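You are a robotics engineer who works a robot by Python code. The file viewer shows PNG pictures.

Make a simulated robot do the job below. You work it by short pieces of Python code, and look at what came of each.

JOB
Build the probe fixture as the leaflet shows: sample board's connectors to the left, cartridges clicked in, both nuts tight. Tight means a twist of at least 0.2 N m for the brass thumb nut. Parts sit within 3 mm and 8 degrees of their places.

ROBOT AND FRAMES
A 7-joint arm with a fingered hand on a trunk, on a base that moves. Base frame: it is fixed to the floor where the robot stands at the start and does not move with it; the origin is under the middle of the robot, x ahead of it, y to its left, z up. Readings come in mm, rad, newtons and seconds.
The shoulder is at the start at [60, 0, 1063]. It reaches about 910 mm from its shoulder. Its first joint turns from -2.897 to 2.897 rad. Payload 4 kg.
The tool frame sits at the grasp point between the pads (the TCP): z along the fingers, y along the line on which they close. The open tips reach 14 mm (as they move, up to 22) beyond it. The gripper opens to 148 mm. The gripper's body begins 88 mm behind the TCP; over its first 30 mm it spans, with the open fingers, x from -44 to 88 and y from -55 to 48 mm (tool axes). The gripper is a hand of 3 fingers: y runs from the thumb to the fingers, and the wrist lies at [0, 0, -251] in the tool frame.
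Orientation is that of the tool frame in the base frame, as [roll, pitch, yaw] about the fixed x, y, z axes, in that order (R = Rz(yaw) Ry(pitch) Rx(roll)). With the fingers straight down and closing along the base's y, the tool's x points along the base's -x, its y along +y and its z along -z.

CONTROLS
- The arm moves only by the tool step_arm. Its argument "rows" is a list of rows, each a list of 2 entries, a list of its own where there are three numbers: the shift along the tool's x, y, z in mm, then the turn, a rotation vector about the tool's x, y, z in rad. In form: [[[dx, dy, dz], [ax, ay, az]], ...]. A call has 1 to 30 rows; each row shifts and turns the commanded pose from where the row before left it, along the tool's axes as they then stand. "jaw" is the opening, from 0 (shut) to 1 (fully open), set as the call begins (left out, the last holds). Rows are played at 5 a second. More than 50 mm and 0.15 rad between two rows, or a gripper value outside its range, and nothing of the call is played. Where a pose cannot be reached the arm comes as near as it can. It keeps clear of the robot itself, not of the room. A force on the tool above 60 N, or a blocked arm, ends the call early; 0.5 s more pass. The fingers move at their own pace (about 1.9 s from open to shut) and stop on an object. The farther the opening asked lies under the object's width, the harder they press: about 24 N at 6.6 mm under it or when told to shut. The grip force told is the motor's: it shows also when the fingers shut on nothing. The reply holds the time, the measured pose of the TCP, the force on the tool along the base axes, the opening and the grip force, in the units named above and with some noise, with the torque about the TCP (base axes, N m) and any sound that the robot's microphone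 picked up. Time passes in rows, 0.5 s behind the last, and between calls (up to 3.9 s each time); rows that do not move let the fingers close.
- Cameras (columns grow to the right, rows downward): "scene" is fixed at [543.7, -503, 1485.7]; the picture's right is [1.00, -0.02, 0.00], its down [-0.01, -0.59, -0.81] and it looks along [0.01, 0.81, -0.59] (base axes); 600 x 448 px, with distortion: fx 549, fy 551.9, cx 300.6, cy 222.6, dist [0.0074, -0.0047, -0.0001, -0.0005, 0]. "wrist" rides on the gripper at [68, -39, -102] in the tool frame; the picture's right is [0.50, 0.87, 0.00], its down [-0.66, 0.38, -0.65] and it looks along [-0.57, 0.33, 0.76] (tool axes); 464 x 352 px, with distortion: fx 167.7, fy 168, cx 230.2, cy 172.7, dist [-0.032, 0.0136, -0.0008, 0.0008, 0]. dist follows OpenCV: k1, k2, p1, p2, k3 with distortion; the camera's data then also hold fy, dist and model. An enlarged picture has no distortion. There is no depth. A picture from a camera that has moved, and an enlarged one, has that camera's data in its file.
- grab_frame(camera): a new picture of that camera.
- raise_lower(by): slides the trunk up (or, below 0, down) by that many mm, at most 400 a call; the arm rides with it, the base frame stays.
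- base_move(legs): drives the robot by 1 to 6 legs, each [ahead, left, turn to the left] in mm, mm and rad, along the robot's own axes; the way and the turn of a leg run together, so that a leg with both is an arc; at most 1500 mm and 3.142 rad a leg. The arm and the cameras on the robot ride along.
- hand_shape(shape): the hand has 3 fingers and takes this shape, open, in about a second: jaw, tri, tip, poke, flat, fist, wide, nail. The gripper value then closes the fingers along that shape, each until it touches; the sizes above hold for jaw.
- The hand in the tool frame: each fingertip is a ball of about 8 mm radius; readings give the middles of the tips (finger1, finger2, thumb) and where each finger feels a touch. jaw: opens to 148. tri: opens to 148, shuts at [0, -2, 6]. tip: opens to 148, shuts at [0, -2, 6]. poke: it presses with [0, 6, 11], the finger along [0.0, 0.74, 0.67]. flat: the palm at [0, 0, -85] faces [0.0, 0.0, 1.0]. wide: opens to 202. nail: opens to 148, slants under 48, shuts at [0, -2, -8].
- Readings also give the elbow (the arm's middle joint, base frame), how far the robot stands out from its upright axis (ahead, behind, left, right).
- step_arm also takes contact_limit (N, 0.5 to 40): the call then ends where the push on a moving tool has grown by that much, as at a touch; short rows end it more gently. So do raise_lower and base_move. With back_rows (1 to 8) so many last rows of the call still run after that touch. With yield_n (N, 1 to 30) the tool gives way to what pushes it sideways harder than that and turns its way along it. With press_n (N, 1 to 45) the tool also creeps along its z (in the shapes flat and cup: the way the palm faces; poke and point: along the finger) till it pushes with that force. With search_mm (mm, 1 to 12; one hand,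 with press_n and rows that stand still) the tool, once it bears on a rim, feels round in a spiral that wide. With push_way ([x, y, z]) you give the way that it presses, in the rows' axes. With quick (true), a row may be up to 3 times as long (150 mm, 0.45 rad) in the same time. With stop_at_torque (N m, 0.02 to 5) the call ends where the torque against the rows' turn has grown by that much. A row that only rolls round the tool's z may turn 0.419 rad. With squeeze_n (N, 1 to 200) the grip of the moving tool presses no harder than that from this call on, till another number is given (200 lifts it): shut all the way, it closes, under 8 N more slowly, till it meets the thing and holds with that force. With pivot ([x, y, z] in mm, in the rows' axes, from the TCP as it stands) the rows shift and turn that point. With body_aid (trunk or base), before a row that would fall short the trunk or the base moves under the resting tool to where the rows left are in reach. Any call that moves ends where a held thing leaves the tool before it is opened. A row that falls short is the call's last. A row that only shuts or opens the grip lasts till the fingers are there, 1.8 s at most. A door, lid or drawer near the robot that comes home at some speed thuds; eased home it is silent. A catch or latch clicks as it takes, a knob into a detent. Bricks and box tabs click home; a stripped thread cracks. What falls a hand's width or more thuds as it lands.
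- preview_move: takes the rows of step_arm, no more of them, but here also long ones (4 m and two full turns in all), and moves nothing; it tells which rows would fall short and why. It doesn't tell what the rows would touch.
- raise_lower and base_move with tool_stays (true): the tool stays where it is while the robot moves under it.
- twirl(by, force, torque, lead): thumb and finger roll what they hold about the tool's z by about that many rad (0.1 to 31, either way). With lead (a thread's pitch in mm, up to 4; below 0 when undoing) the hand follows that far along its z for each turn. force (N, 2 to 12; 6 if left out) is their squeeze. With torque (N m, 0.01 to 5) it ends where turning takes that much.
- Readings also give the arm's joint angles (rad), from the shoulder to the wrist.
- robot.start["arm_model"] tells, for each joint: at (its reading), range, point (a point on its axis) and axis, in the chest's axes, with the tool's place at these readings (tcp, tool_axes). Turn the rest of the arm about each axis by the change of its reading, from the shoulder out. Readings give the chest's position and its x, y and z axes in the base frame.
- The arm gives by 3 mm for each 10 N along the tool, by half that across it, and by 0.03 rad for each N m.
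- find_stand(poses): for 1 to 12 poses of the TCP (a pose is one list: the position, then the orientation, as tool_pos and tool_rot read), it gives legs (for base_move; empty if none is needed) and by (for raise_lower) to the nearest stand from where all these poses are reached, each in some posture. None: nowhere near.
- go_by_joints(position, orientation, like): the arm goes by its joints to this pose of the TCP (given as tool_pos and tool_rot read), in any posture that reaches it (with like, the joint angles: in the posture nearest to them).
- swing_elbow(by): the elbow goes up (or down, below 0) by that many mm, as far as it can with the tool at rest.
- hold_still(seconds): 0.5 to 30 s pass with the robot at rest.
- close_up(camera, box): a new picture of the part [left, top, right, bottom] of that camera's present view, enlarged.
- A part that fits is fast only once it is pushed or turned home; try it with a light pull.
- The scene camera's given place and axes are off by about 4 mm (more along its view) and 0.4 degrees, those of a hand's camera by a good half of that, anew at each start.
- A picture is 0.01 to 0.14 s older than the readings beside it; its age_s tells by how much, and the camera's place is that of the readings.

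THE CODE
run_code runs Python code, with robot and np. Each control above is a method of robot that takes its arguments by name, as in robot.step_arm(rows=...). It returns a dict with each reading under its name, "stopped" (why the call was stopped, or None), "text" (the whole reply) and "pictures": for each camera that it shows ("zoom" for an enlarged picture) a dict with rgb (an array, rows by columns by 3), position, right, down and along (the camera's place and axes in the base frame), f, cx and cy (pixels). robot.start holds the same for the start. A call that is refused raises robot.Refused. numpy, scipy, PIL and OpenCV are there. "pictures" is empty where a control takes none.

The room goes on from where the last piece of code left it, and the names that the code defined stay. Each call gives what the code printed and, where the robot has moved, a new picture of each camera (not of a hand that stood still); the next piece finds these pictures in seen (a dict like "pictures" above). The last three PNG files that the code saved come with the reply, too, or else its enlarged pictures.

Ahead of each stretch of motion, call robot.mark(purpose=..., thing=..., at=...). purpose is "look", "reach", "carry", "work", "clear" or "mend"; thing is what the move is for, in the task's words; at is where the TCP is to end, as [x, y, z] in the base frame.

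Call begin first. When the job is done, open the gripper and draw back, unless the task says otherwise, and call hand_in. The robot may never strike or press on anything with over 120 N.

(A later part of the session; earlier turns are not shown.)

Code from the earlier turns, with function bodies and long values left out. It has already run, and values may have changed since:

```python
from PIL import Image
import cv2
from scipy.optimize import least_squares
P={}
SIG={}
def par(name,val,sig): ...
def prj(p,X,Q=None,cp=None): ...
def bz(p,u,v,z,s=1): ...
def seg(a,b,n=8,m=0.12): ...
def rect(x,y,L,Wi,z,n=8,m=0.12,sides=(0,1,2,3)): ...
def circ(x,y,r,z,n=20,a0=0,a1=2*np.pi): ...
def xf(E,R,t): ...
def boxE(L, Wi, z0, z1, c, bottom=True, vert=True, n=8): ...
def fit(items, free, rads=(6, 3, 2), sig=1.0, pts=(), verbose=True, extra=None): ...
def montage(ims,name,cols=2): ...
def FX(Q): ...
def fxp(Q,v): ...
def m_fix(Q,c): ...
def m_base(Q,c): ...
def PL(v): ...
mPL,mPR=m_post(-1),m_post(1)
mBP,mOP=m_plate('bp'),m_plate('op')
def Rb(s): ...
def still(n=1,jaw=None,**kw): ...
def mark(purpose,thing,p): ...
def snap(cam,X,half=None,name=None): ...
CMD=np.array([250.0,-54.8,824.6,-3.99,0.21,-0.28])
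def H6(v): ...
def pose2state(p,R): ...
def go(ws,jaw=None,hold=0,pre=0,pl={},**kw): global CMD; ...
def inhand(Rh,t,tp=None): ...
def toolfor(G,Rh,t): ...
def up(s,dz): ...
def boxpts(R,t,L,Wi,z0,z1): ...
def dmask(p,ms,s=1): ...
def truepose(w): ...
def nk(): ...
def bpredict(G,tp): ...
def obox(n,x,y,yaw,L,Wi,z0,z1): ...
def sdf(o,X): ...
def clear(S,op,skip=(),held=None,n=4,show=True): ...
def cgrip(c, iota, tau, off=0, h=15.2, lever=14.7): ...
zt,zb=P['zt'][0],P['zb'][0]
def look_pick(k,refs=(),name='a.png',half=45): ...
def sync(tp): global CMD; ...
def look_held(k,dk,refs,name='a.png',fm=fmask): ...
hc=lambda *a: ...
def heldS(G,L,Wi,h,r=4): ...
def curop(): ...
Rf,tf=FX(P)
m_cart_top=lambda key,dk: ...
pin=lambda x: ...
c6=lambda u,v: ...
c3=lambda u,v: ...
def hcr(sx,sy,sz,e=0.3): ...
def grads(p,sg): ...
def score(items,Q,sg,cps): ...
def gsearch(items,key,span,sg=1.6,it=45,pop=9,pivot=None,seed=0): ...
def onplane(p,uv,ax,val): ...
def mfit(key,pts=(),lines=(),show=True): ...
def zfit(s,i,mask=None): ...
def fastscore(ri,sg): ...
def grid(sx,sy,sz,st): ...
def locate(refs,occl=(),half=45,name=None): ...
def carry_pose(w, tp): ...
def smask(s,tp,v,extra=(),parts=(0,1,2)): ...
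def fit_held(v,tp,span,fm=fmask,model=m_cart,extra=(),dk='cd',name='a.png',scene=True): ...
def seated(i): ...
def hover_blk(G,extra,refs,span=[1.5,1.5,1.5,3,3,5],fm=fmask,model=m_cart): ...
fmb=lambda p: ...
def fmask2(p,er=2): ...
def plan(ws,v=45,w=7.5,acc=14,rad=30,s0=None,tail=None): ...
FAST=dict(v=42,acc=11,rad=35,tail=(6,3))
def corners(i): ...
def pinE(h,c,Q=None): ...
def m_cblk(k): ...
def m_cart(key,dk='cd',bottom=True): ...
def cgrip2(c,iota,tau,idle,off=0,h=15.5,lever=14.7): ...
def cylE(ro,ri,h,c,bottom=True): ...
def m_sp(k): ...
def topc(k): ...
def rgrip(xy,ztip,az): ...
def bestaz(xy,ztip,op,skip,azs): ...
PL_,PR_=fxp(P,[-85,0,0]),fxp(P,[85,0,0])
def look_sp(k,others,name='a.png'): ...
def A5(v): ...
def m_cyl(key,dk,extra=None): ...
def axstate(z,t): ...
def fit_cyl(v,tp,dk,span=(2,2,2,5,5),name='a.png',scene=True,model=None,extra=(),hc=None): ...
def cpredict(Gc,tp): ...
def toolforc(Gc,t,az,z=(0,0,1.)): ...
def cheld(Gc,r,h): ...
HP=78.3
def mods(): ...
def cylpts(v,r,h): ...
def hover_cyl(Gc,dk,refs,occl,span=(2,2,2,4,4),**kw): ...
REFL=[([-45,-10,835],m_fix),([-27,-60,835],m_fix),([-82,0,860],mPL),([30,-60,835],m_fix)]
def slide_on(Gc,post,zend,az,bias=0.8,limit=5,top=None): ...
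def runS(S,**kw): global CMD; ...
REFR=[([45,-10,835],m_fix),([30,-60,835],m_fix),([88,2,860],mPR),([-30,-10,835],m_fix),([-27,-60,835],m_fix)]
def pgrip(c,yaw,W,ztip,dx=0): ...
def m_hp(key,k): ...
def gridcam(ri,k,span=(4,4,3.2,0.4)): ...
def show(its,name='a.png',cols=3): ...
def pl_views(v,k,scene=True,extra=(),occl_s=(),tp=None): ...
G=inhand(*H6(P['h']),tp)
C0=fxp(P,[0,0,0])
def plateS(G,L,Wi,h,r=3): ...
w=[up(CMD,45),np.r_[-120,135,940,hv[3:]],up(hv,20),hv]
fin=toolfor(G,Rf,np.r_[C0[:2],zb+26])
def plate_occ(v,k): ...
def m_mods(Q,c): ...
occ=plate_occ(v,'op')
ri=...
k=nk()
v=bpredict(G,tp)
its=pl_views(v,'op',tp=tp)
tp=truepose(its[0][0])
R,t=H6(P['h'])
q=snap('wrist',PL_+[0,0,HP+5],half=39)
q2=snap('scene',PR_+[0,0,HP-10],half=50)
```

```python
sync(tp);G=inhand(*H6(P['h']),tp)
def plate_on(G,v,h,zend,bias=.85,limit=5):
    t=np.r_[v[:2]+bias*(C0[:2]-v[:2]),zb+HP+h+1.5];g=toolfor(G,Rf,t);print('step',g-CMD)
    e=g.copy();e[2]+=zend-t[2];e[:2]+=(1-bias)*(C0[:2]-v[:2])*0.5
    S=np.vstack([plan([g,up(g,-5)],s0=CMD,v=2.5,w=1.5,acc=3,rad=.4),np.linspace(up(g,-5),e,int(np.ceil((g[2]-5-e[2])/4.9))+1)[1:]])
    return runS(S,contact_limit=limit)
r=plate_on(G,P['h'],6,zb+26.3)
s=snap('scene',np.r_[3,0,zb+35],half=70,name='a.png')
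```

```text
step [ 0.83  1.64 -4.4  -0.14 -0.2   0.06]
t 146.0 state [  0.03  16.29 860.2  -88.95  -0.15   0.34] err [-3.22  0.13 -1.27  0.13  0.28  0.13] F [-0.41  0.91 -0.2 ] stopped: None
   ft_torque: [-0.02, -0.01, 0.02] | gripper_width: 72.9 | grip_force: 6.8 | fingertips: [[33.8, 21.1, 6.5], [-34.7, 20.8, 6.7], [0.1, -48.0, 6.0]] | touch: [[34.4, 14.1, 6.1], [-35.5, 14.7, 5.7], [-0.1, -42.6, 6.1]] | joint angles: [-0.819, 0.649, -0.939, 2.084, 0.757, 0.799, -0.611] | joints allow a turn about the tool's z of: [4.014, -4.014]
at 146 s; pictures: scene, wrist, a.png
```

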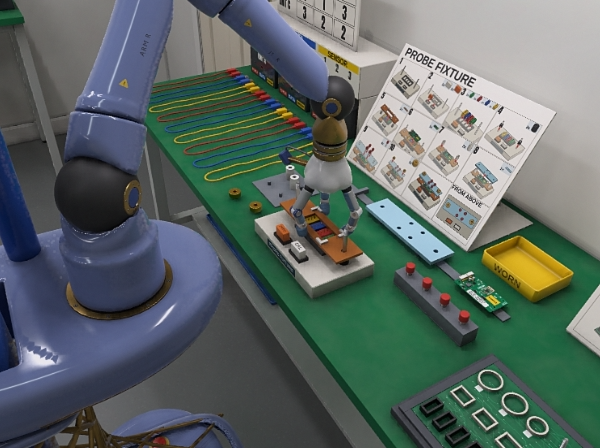

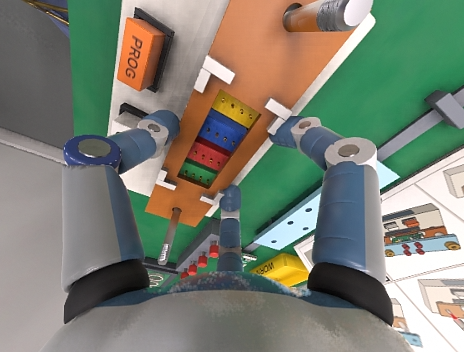

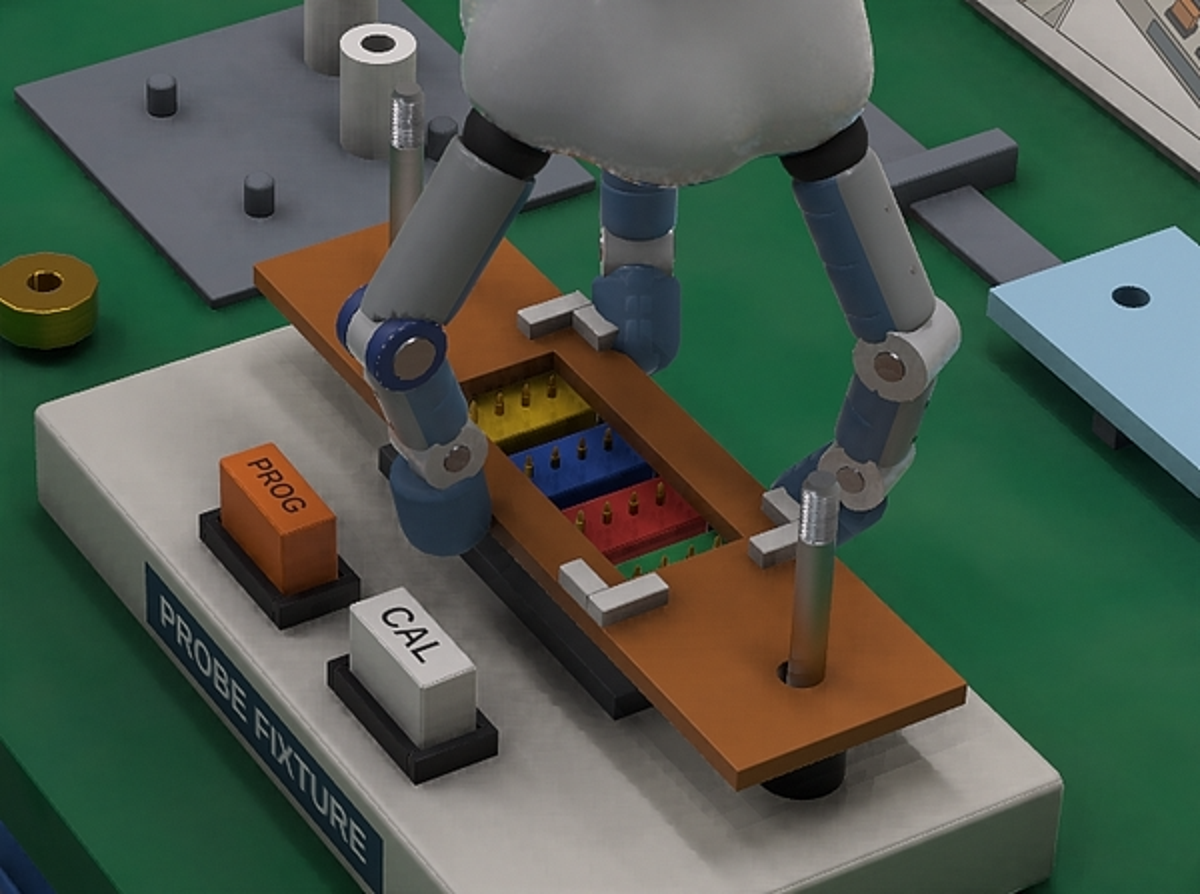

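```python
v=bpredict(G,(CMD[:3],Rb(CMD)));occ=plate_occ(v,'op')
ri=locate([(fxp(P,[-30,-64,15]),m_fix),(PL_+[0,0,55],mPL),(PR_+[0,0,50],mPR),(PL(P['bp'])[1]+[20,0,0],mBP)],occ[2:]+mods(),half=50)
tp=truepose(ri[0][0]);print(pose2state(*tp),pose2state(*tp)-CMD)
k=nk();v=bpredict(G,tp);par('h',v,[1,1,1,1,1,1]);its=pl_views(v,'op',tp=tp)
fit(its+ri,['h',k],rads=(5,3,2.5));print('plate top over base',P['h'][2]-zb)
show(its+ri,'b.png')
itsOP=its
sb=snap('scene',[259,181,815],half=50,name='a.png')
```

```text
[  2.63  15.36 861.06 -88.96  -0.26   0.19] [-0.62 -0.8  -0.42  0.12  0.17 -0.02]
n 484 median px 0.26
  h [  1.69   0.12 857.12   0.67   0.18   0.03] +- [0.04 0.03 0.04 0.03 0.09 0.03]
  n146.0 [ 1.69 -2.73  0.85 -2.36  2.87 -0.67] +- [0.05 0.08 0.09 0.69 0.36 0.31]
plate top over base 26.422468537210307
at 146 s; pictures: b.png, a.png
```

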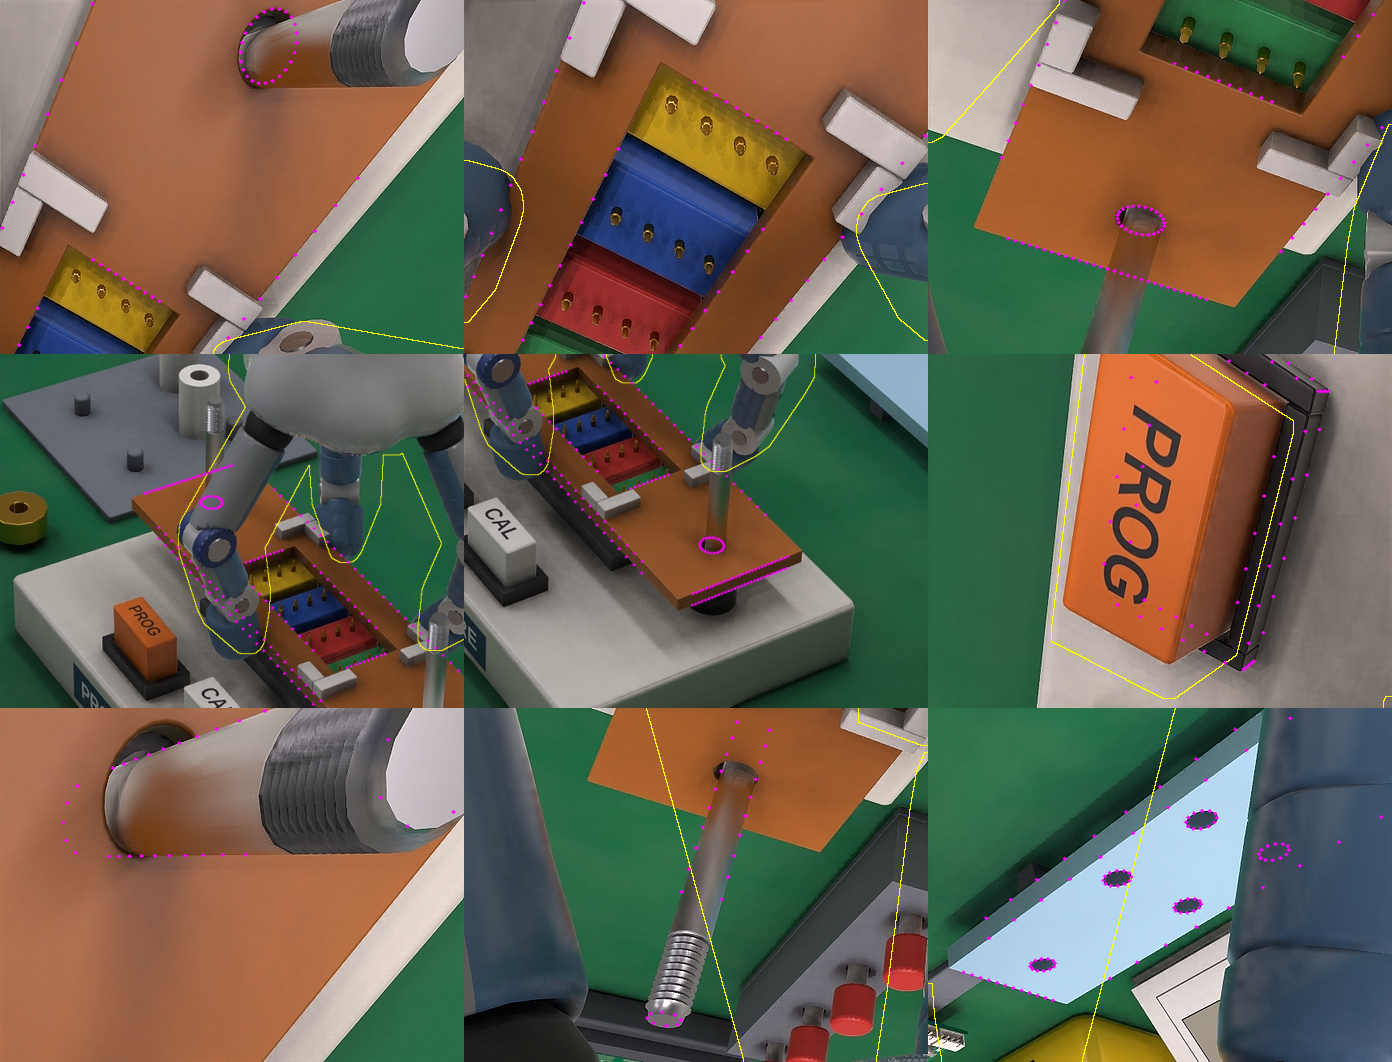

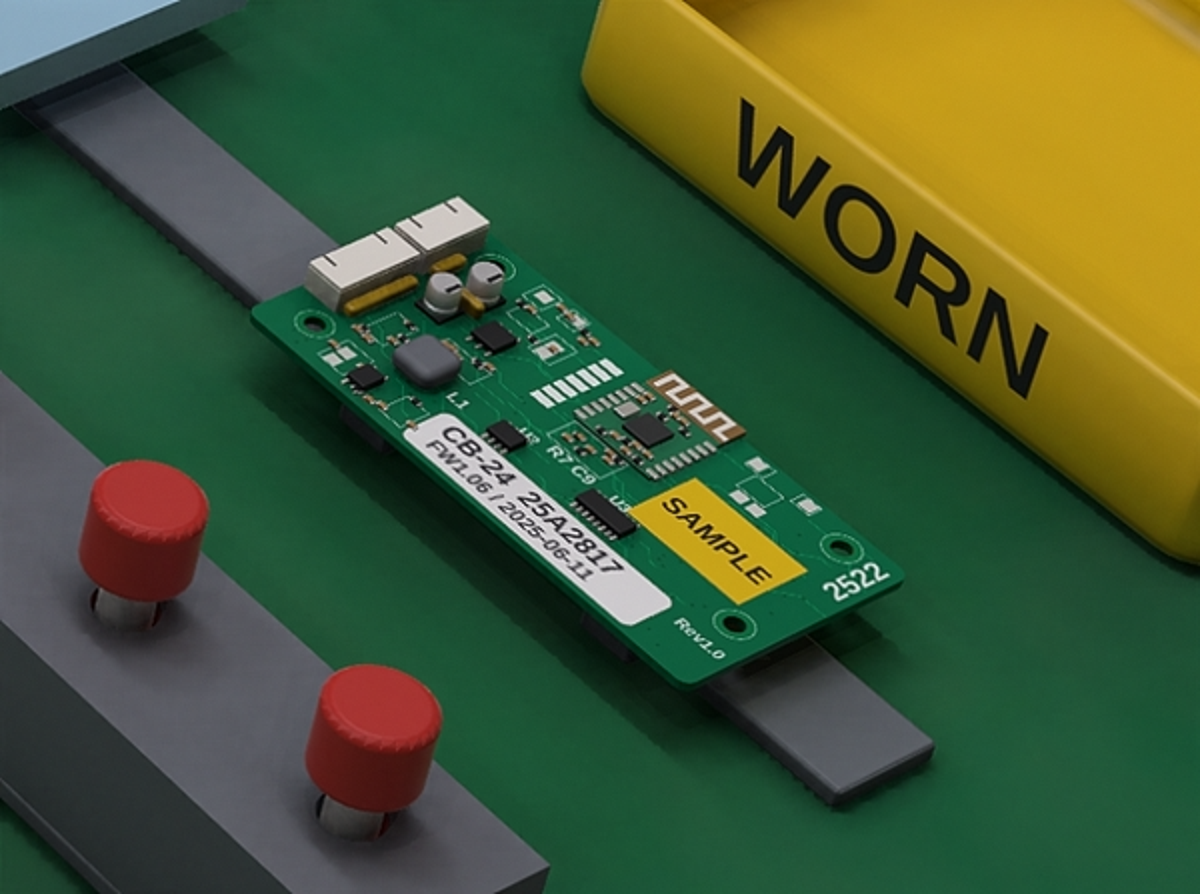

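```python
Rp,tpl=H6(P['h'])
def onplate(p,u,v,z): return Rp.T@(bz(p,u,v,tpl[2]+z)-tpl)
p=itsOP[1][0];p2=itsOP[2][0]
for nm,pp,uv in [('LB end box top',p,[(843-464,90),(922-464,148),(903-464,184),(824-464,123)]),('LB side',p,[(886-464,174),(835-464,220),(870-464,165)]),('LF',p,[(712-464,3),(697-464,40),(566-464,58),(594-464,76),(615-464,28)]),('RF',p2,[(1040-928,58),(1138-928,95),(1127-928,120),(1031-928,82),(1062-928,10),(1091-928,20),(1075-928,56)])]:
    print(nm,[onplate(pp,u,v,5).round(1)[:2].tolist() for u,v in uv])
for z in (814,816):
    print([bz(sb,u/2,v/2,z).round(1)[:2].tolist() for u,v in [(247,313),(688,690),(909,576),(312,322),(735,623),(843,548),(500,268)]])
```

```text
LB end box top [[-51.7, 10.9], [-51.2, 27.7], [-44.9, 29.2], [-46.3, 11.4]]
LB side [[-44.8, 25.6], [-33.8, 23.4], [-44.7, 22.2]]
LF [[-51.6, -12.7], [-46.4, -12.1], [-34.4, -27.9], [-34.2, -23.3], [-41.7, -23.3]]
RF [[45.0, -28.7], [45.1, -12.4], [51.9, -12.1], [51.2, -28.6], [33.2, -28.4], [32.9, -23.9], [41.7, -24.0]]
[[211.6, 160.4], [301.5, 161.4], [300.2, 206.3], [217.8, 167.7], [295.0, 177.1], [291.4, 202.2], [222.4, 201.4]]
[[213.1, 158.6], [302.7, 159.6], [301.4, 204.4], [219.3, 165.8], [296.2, 175.3], [292.7, 200.3], [223.9, 199.4]]
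at 146 s; pictures: none, as the robot has not moved
```

```python
par('br',[45.8,51.5,23.3,28.5,33.5,12,5],[1]*7)
def brk(Q,R,t,c,n=4):
    xi,xo,yi,yo,x1,y1,h=Q['br'];Es=[];Ms=[]
    for sx in(-1,1):
        for sy in(-1,1):
            poly=np.array([(x1,yi),(xi,yi),(xi,y1),(xo,y1),(xo,yo),(x1,yo)])*[sx,sy];cl=R.T@(c-t)
            for i in range(6):
                a,b=poly[i],poly[(i+1)%6];Es.append(seg(np.r_[a,h],np.r_[b,h],n,.2));Ms+=[True]*n
                d=b-a;nn=np.array([-d[1],d[0]])*sx*sy*1.0
                vis=nn@(cl[:2]-a)>0.25*np.linalg.norm(nn)*np.linalg.norm(cl-np.r_[a,0])
                Es.append(seg(np.r_[a,0],np.r_[b,0],n,.3));Ms+=[bool(vis) and i<3]*n
    return xf(np.vstack(Es),R,t),np.array(Ms)
def m_br(key): return lambda Q,c: brk(Q,*H6(Q[key]),c)
mb=m_br('h');itb=[(p,mb) for p,_ in itsOP]
fit(itb,['br'],rads=(8,5,3,2.5));show(itb,'a.png')
par('pcb',[256.5,183.2,814,1.2,0,0],[3,3,.7,2,.1,.1]);par('pcbd',[90,45,1.6],[1,1,.4])
def m_pcb(key):
    def m(Q,c):
        R,t=H6(Q[key]);L,Wi,h=Q['pcbd'];E,M=boxE(L,Wi,-h,0,R.T@(c-t),n=24,vert=False);return xf(E,R,t),M
    return m
mPCB=m_pcb('pcb')
fit([(sb,mPCB)],['pcb','pcbd'],rads=(6,3,2));Image.fromarray(dmask(sb,[mPCB],2)).save('b.png')
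Rq,tq=H6(P['pcb'])
for nm,z,uv in [('ant',1,[(650,380),(668,369),(747,432),(728,442)]),('bars',-13,[(340,420),(378,453),(392,446),(580,625),(625,661),(637,655)]),('conn',6,[(306,264),(340,288),(459,196),(491,220)])]:
    print(nm,[(Rq.T@(bz(sb,u/2,v/2,tq[2]+z)-tq)).round(1)[:2].tolist() for u,v in uv])
```

```text
n 231 median px 0.41
  br [45.62 51.73 23.23 28.87 33.93 12.01  5.04] +- [0.04 0.05 0.04 0.04 0.05 0.03 0.04]
n 124 median px 0.55
  pcb [255.33 183.73 814.03   1.6   -0.04  -0.05] +- [0.46 0.64 0.67 0.17 0.1  0.1 ]
  pcbd [90.19 43.52  0.25] +- [0.19 0.19 0.12]
ant [[-2.3, 18.8], [-2.7, 22.9], [13.0, 22.8], [13.0, 18.8]]
bars [[-29.0, -14.7], [-20.8, -14.9], [-20.8, -12.0], [20.6, -15.3], [29.1, -15.1], [29.2, -12.7]]
conn [[-43.6, -12.3], [-37.1, -11.6], [-43.2, 19.2], [-36.7, 19.4]]
at 146 s; pictures: a.png, b.png
```

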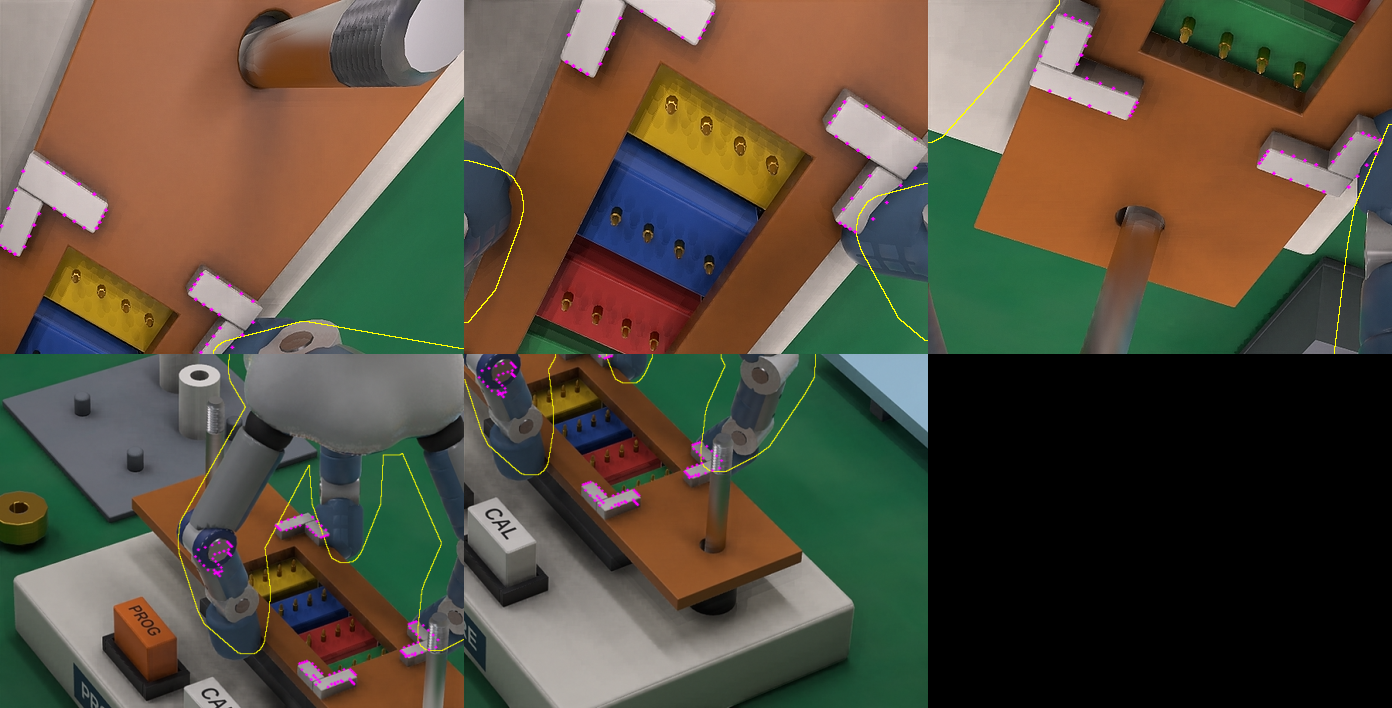

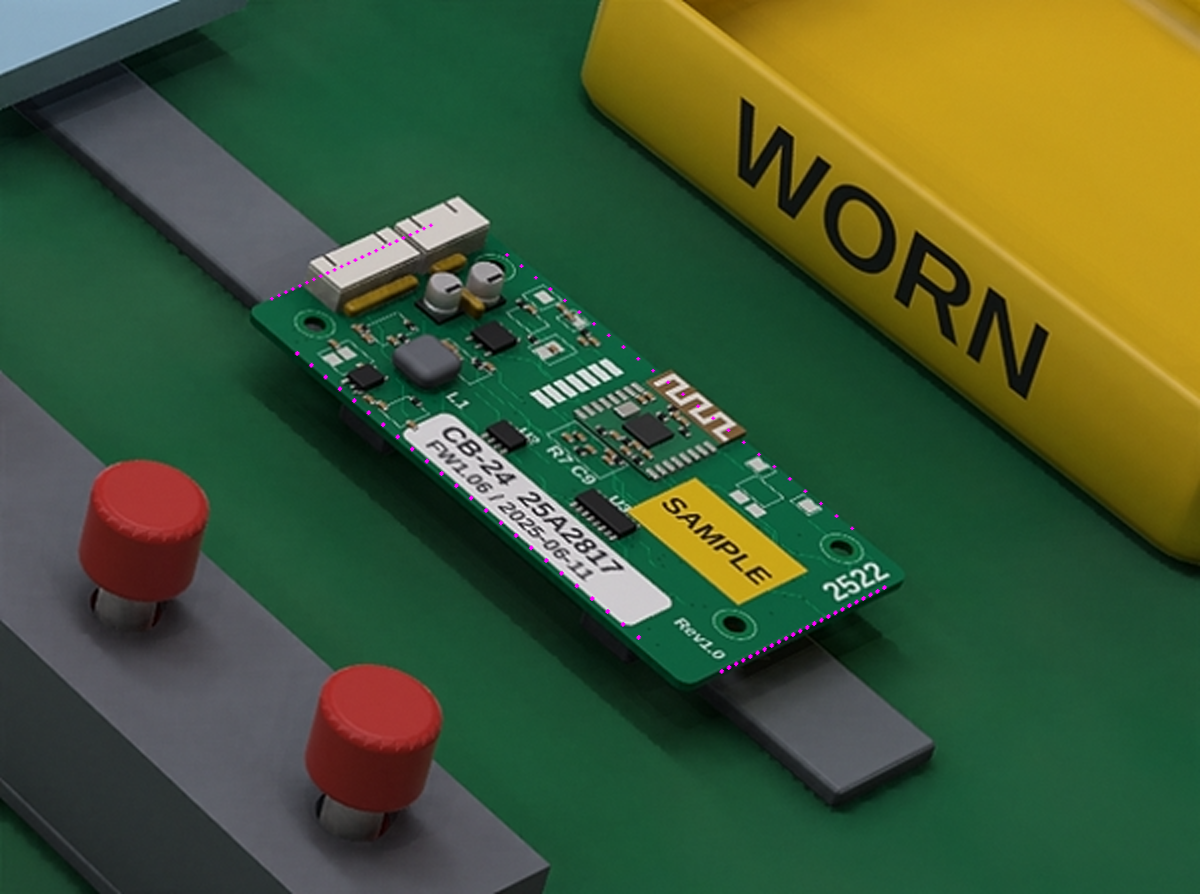

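```python
print('worn front',[bz(sb,u/2,v/2,zt).round(0).tolist() for u,v in [(610,118),(1180,555)]],[bz(sb,u/2,v/2,zt+32).round(0).tolist() for u,v in [(640,0),(1200,390)]])
par('pcbd',[90,45,1.6],[.3,.3,.2]);par('pcb',[255.9,183.3,814,1.2,0,0],[2,2,.7,1.5,.1,.1])
par('op',[P['h'][0],P['h'][1],P['h'][3],zb+26],[1,1,.5,.3])
obox('op',*P['op'][:2],P['op'][2],210,58,zb+20,zb+26)
def addbr():
    R,t=PL(P['op']);xi,xo,yi,yo,x1,y1,h=P['br']
    for sx in(-1,1):
        for sy in(-1,1):
            c=t+R@[sx*(x1+xo)/2,sy*(yi+yo)/2,0];obox('brS%d%d'%(sx,sy),*c[:2],P['op'][2],xo-x1,yo-yi,t[2],t[2]+h)
            c=t+R@[sx*(xi+xo)/2,sy*(y1+yo)/2,0];obox('brE%d%d'%(sx,sy),*c[:2],P['op'][2],xo-xi,yo-y1,t[2],t[2]+h)
addbr()
obox('pcb',*P['pcb'][:2],P['pcb'][3],90,45,zt,814)
def bgrip(v,dz=1.3,oy=17.1):
    R,t=H6(v);return np.r_[(t+R@[0,oy,0])[:2],t[2]+dz+5.9,-90+v[3],0,0]
gB=bgrip(P['pcb']);print(gB);c=clear(gB,89)
w=[up(CMD,80),np.r_[130,110,945,-89,0,0],up(gB,70),up(gB,12)]
S=plan(w,s0=CMD,**FAST);print(S.round(0)[:,:3].T);c=clear(S[2:],89)
```

```text
worn front [[195.0, 255.0, 801.0], [308.0, 258.0, 801.0]] [[200.0, 247.0, 833.0], [305.0, 254.0, 833.0]]
[255.54 200.4  821.2  -88.8    0.     0.  ]
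  clearance [(1.2, 'worn', 'f1.2', np.float64(0.0)), (5.0, 'pcb', 'f2.2', np.float64(0.0)), (6.4, 'bench', 'f0.2', np.float64(0.0)), (25.3, 'rack', 'f2.2', np.float64(0.0))]
[[  3.   3.   3.   3.  21.  54.  88. 121. 154. 186. 218. 246. 256. 256. 256. 256. 256.]
 [ 16.  16.  16.  16.  29.  54.  79. 103. 127. 150. 173. 194. 200. 200. 200. 200. 200.]
 [861. 867. 884. 912. 940. 943. 944. 943. 935. 921. 907. 890. 864. 846. 839. 836. 833.]]
  clearance [(4.7, 'worn', 'f1.2', np.float64(14.0)), (10.6, 'pcb', 'f2.2', np.float64(14.0)), (13.1, 'brE11', 'f1.2', np.float64(0.0)), (13.1, 'brS11', 'f1.2', np.float64(0.0))]
at 146 s; pictures: none, as the robot has not moved
```

```python
sw=snap('scene',[265,280,820],half=56,name='a.png')
```

```text
at 146 s; pictures: a.png
```

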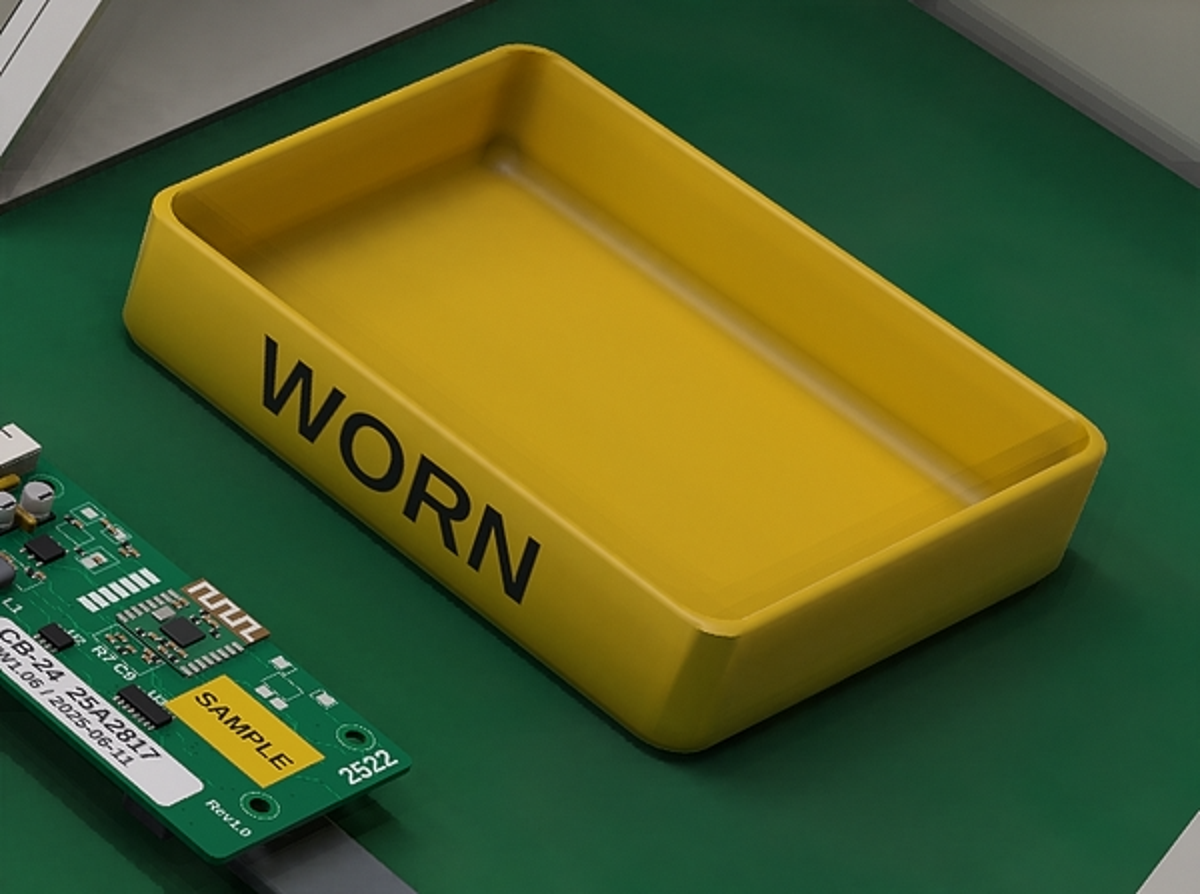

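```python
print('bottom',[bz(sw,u/2,v/2,zt).round(0)[:2].tolist() for u,v in [(135,345),(640,738),(705,748),(1050,575)]])
for h in (24,27,30): print(h,[bz(sw,u/2,v/2,zt+h).round(0)[:2].tolist() for u,v in [(158,222),(690,622),(745,635),(1095,462),(165,190),(500,46)]])
```

```text
bottom [[192.0, 255.0], [306.0, 256.0], [313.0, 264.0], [312.0, 350.0]]
24 [[187.0, 258.0], [305.0, 260.0], [312.0, 265.0], [311.0, 352.0], [181.0, 265.0], [180.0, 351.0]]
27 [[190.0, 254.0], [307.0, 257.0], [314.0, 262.0], [313.0, 348.0], [184.0, 262.0], [182.0, 347.0]]
30 [[192.0, 251.0], [309.0, 253.0], [315.0, 259.0], [314.0, 344.0], [186.0, 259.0], [185.0, 343.0]]
at 146 s; pictures: none, as the robot has not moved
```

```python
obox('worn',250,305,.6,134,102,zt,zt+29);c=clear(gB,89)
sync(tp)
mark('clear','orange carrier plate',up(CMD,80)[:3]);still(2,jaw=89)
w=[up(CMD,80),np.r_[130,110,945,-89,0,0],up(gB,70),up(gB,12)]
mark('reach','sample board',gB[:3])
r=go(w,pl=FAST)
s=snap('scene',P['pcb'][:3],half=55,name='a.png');s2=snap('scene',np.r_[3,0,zb+25],half=60,name='b.png')
```

```text
clearance [(5.0, 'pcb', 'f2.2', np.float64(0.0)), (6.4, 'bench', 'f0.2', np.float64(0.0)), (13.6, 'worn', 'f1.2', np.float64(0.0)), (25.3, 'rack', 'f2.2', np.float64(0.0))]
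t 147.4 state [  0.02  16.07 860.7  -88.95  -0.15   0.34] err [-2.61  0.7  -0.36  0.01  0.11  0.15] F [-0.26  0.14  0.1 ] stopped: None
   mean force: [0.37, 0.02, -0.23] | ft_torque: [0.02, 0.02, 0.02] | gripper_width: 89.0 | grip_force: 0.2 | fingertips: [[44.4, 26.9, 6.3], [-44.7, 26.3, 5.5], [0.4, -52.7, 6.6]] | joint angles: [-0.819, 0.648, -0.941, 2.084, 0.756, 0.799, -0.611] | joints allow a turn about the tool's z of: [4.014, -4.014]
t 151.1 state [256.14 198.59 833.7  -88.95  -0.15   0.34] err [ 0.6  -1.8   0.5  -0.15 -0.15  0.34] F [ 0.65  0.56 -0.5 ] stopped: None
   ft_torque: [0.01, -0.01, 0.01] | gripper_width: 89.0 | grip_force: 0.0 | fingertips: [[44.4, 26.9, 6.3], [-44.7, 26.3, 5.5], [-0.6, -52.2, 6.3]] | joint angles: [0.063, 1.203, -0.796, 0.941, 0.78, 1.255, -0.733] | joints allow a turn about the tool's z of: [3.84, -2.793]
at 151 s; pictures: scene, wrist, a.png, b.png
```

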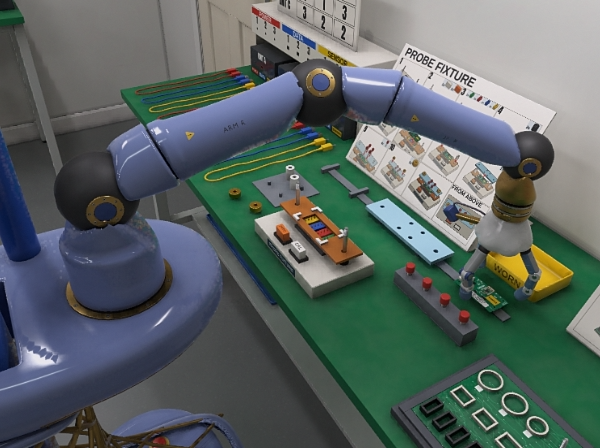

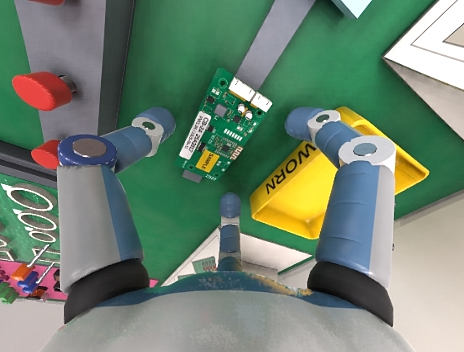

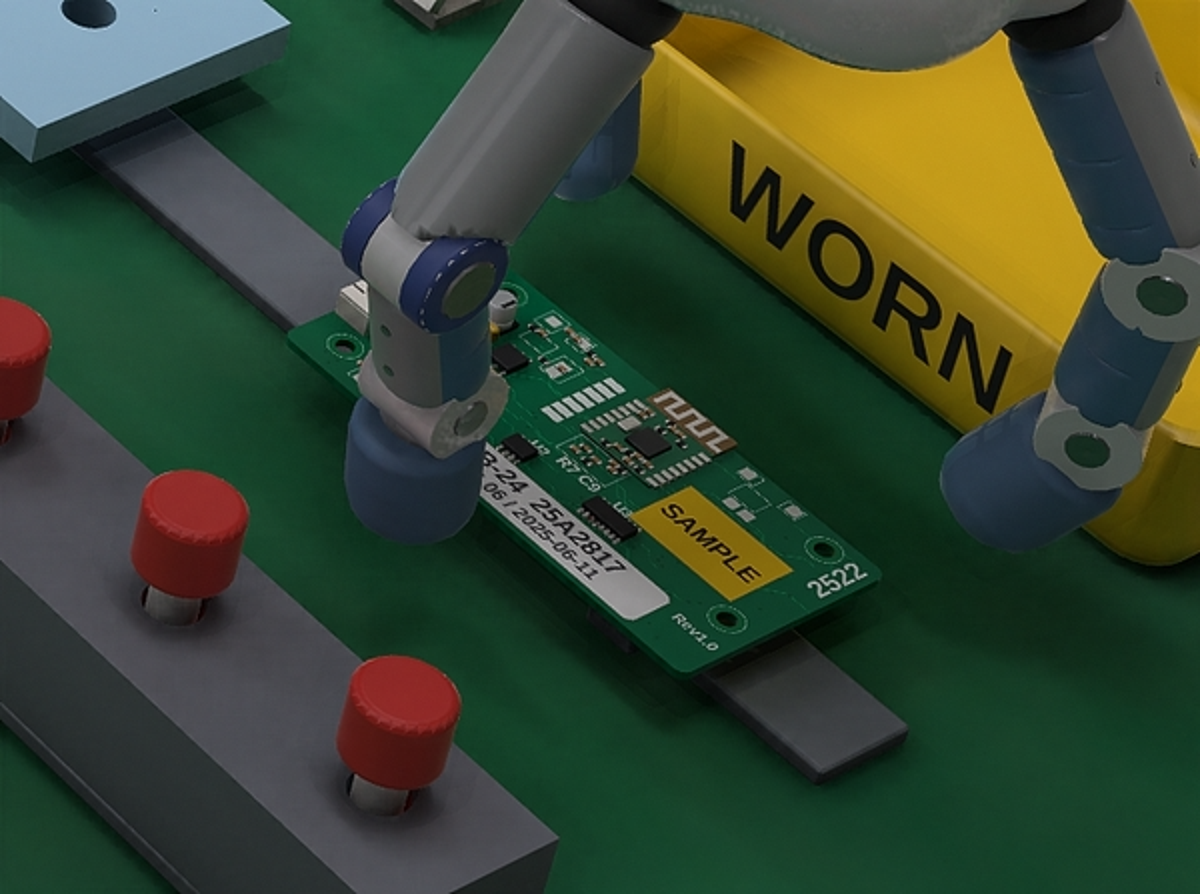

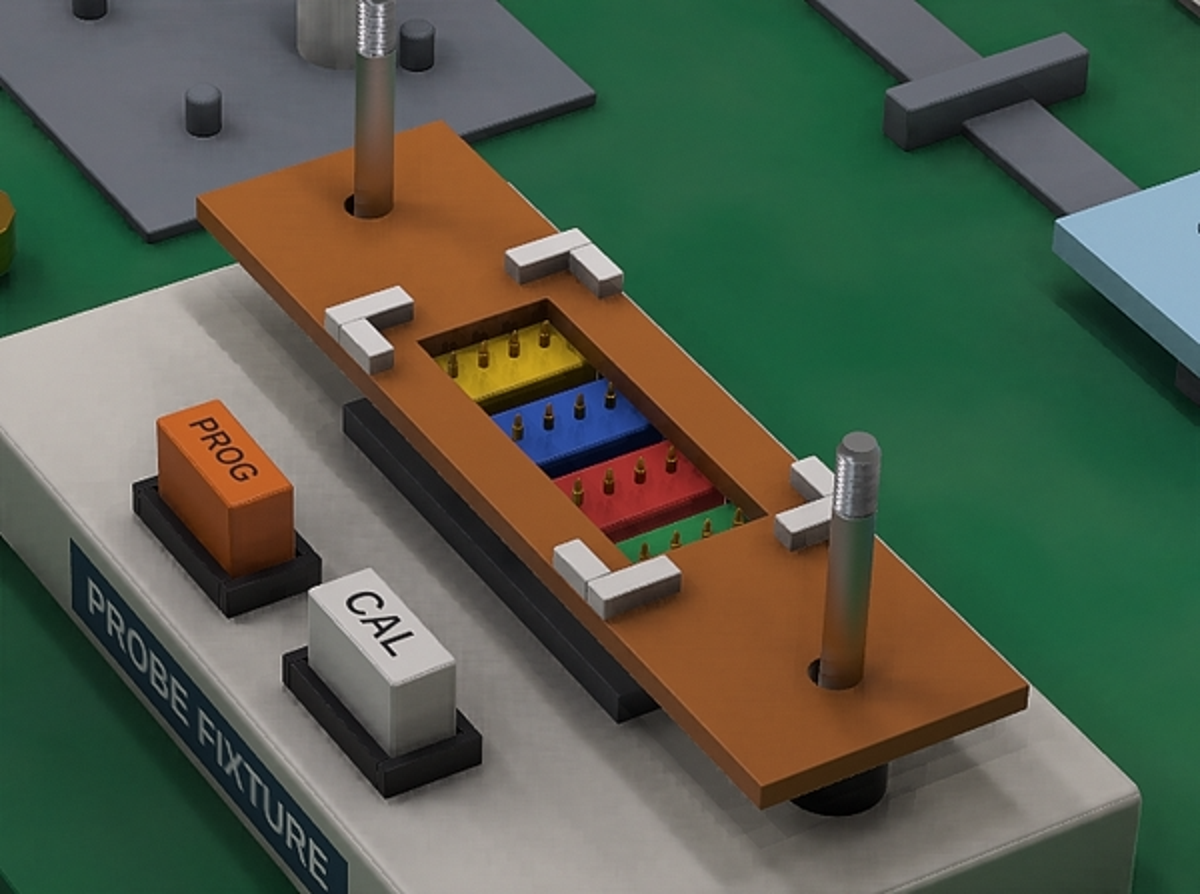

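```python
def m_opb(Q,c):
    R,t=PL(Q['op']);E,M=m_hp('_t','op')({**Q,'_t':np.r_[Q['op'][[0,1,3,2]],0,0]},c);E2,M2=brk(Q,R,t,c)
    return np.vstack([E,E2]),np.r_[M,M2]
fit([(s2,m_opb)],['op'],rads=(4,2.5))
wb=snap('wrist',P['pcb'][:3]+[-6,0,0],half=82)
Image.fromarray(dmask(wb,[mPCB],3)).save('a.png')
wb1=snap('wrist',P['pcb'][:3]+[-28,0,0],half=46);wb2=snap('wrist',P['pcb'][:3]+[22,0,0],half=40)
montage([dmask(wb1,[mPCB],2),dmask(wb2,[mPCB],2)],'b.png')
```

```text
n 358 median px 0.26
  op [  2.03   0.08   0.62 856.29] +- [0.24 0.16 0.04 0.22]
at 151 s; pictures: a.png, b.png
```

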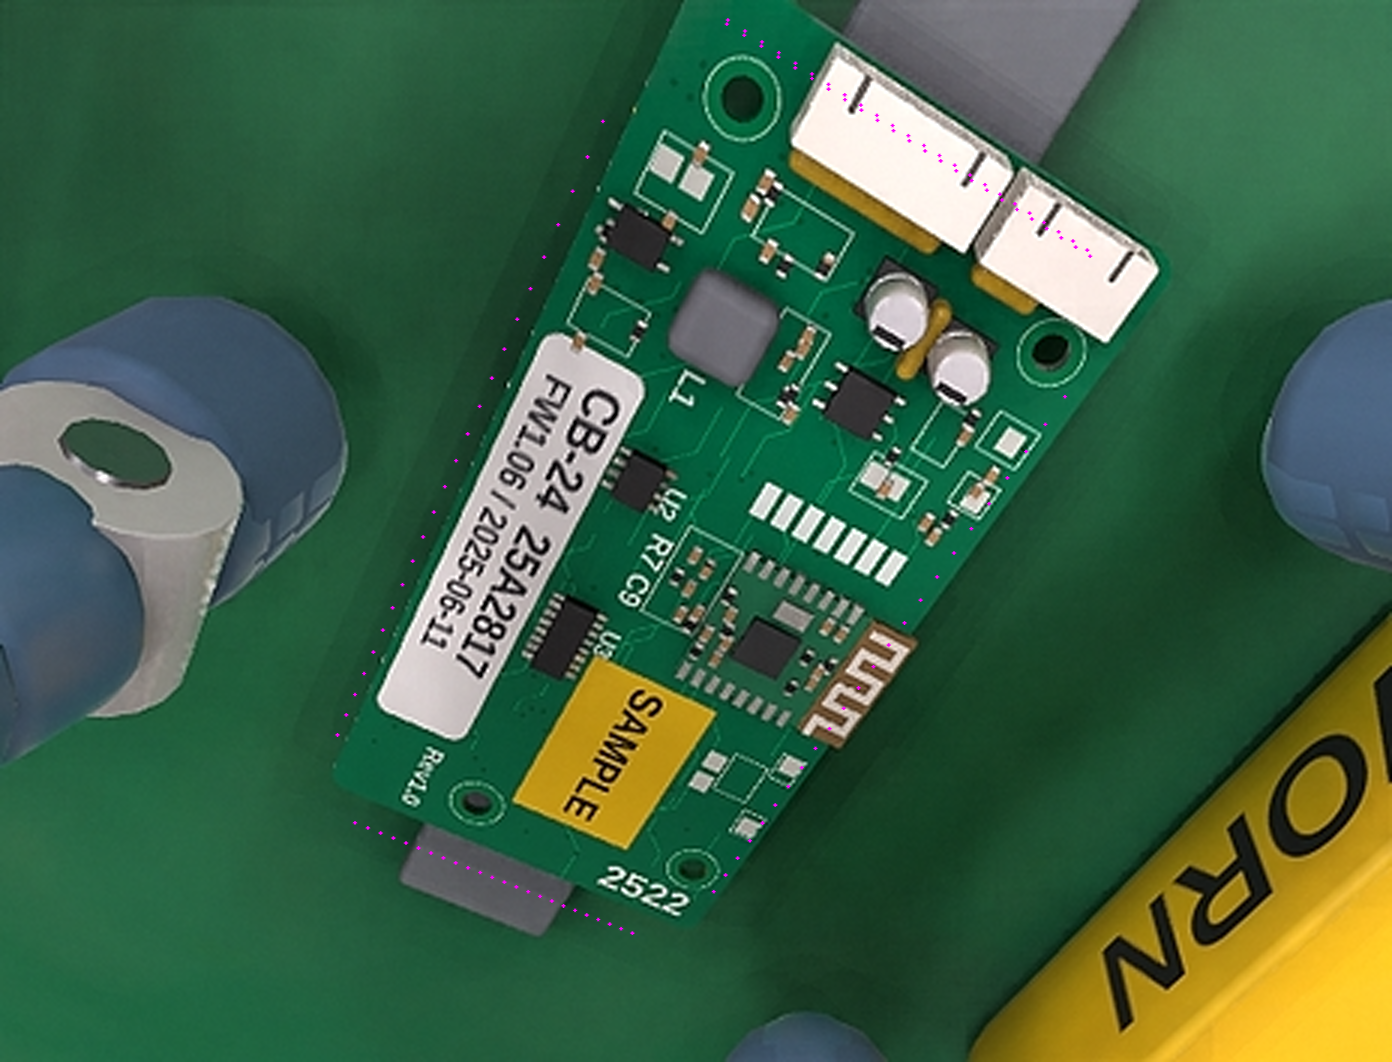

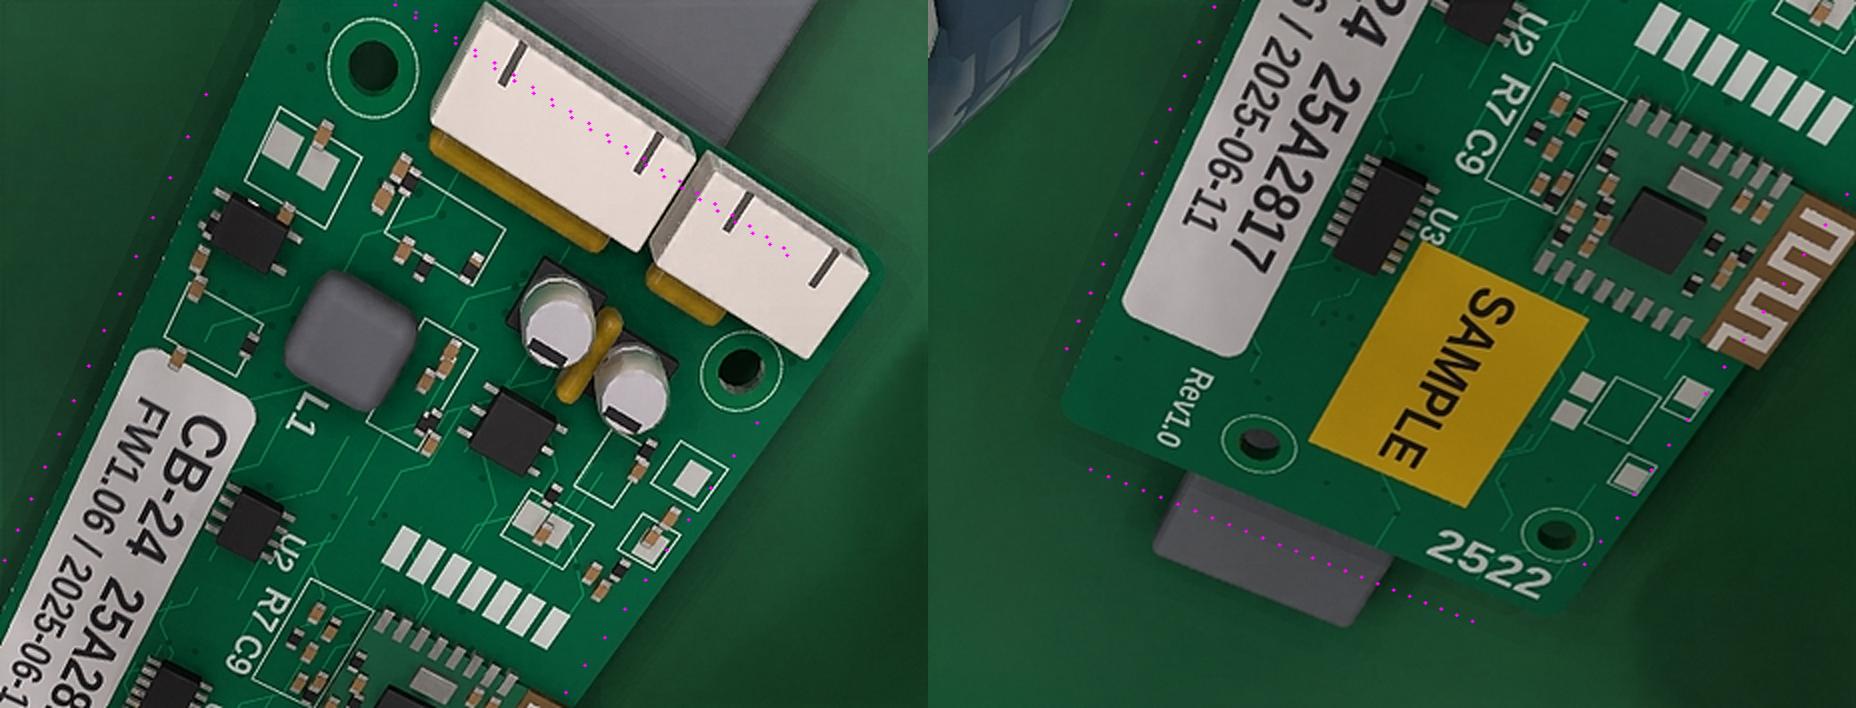

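```python
k=nk()
obsS=np.array([(312,322),(500,268),(735,623),(843,548),(695,477),(808,570),(740,604),(627,510)])/2.
obsW=[(wb1,(373,68)),(wb1,(742,371)),(wb2,(1259-928,444)),(wb2,(1557-928,535)),(wb2,(1589-928,320)),(wb2,(1468-928,509)),(wb2,(1309-928,440)),(wb2,(1423-928,241))]
Rq,tq=H6(P['pcb']);F0=np.array([(Rq.T@(bz(sb,u,v,tq[2])-tq))[:2] for u,v in obsS])
par(k,np.zeros(6),[4,4,3,1.5,1.5,1.5])
def f(x):
    Q=dict(P);Q[k]=x[:6];F=x[6:].reshape(-1,2);X=np.c_[F,np.zeros(8)]@Rq.T+tq
    o=[(prj(sb,X,Q)-obsS).ravel()]+[prj(p,X[i],Q)[0]-np.array(uv)/2. for i,(p,uv) in enumerate(obsW)]
    return np.r_[np.concatenate(o),x[:6]/SIG[k]]
o=least_squares(f,np.r_[np.zeros(6),F0.ravel()]);P[k]=o.x[:6];F=o.x[6:].reshape(-1,2);print(P[k],F.round(1).tolist(),o.fun.round(1))
par('pf',F.ravel(),[1]*16);par('pr',[3.5],[.5])
def m_pf(key):
    def m(Q,c):
        R,t=H6(Q[key]);F=Q['pf'].reshape(-1,2);Es=[circ(*F[i],1.75,0,12) for i in range(4)]+[seg(np.r_[F[4+i],0],np.r_[F[4+(i+1)%4],0],8,.15) for i in range(4)]
        E=np.vstack(Es);return xf(E,R,t),np.ones(len(E),bool)
    return m
def sat(p):
    a=cv2.GaussianBlur(p['rgb'],(0,0),.7).astype(float);s=np.clip((a[...,1]-a[...,0])/(a[...,1]+a[...,0]+8),0,1)
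    q=dict(p);q={kk:vv for kk,vv in q.items() if not kk.startswith('_')};q['rgb']=np.repeat((s*255).astype(np.uint8)[...,None],3,2);return q
print([kk for kk in sb.keys()])
Ss=[sat(p) for p in (sb,wb,wb1,wb2)]
show([(p,mPCB) for p in Ss]+[(p,m_pf('pcb')) for p in (wb1,wb2)],'a.png')
```

```text
[ 0.59 -3.    0.38  0.13 -0.03 -0.41] [[-38.1, -14.6], [-33.7, 18.5], [38.9, -7.0], [35.8, 18.2], [14.8, 10.5], [36.7, 10.5], [36.6, -3.6], [14.7, -3.4]] [ 1.3  0.3 -1.9 -0.8 -0.1 -0.  -0.3 -0.5  0.6  0.5  0.7  0.  -0.4  0.1  0.1  0.3 -0.1 -0.5  0.   1.1  0.   0.1 -0.1  0.4  0.1 -0.5 -0.1 -0.5  0.1  0.3  0.1
 -0.1  0.1 -0.7  0.1  0.1 -0.  -0.3]
['position', 'right', 'down', 'along', 'f', 'cx', 'cy', 'age_s', 'rgb', 'tool', 'cam', 't', 'tp', 'tips', '_Rn', '_g']
at 151 s; pictures: a.png
```

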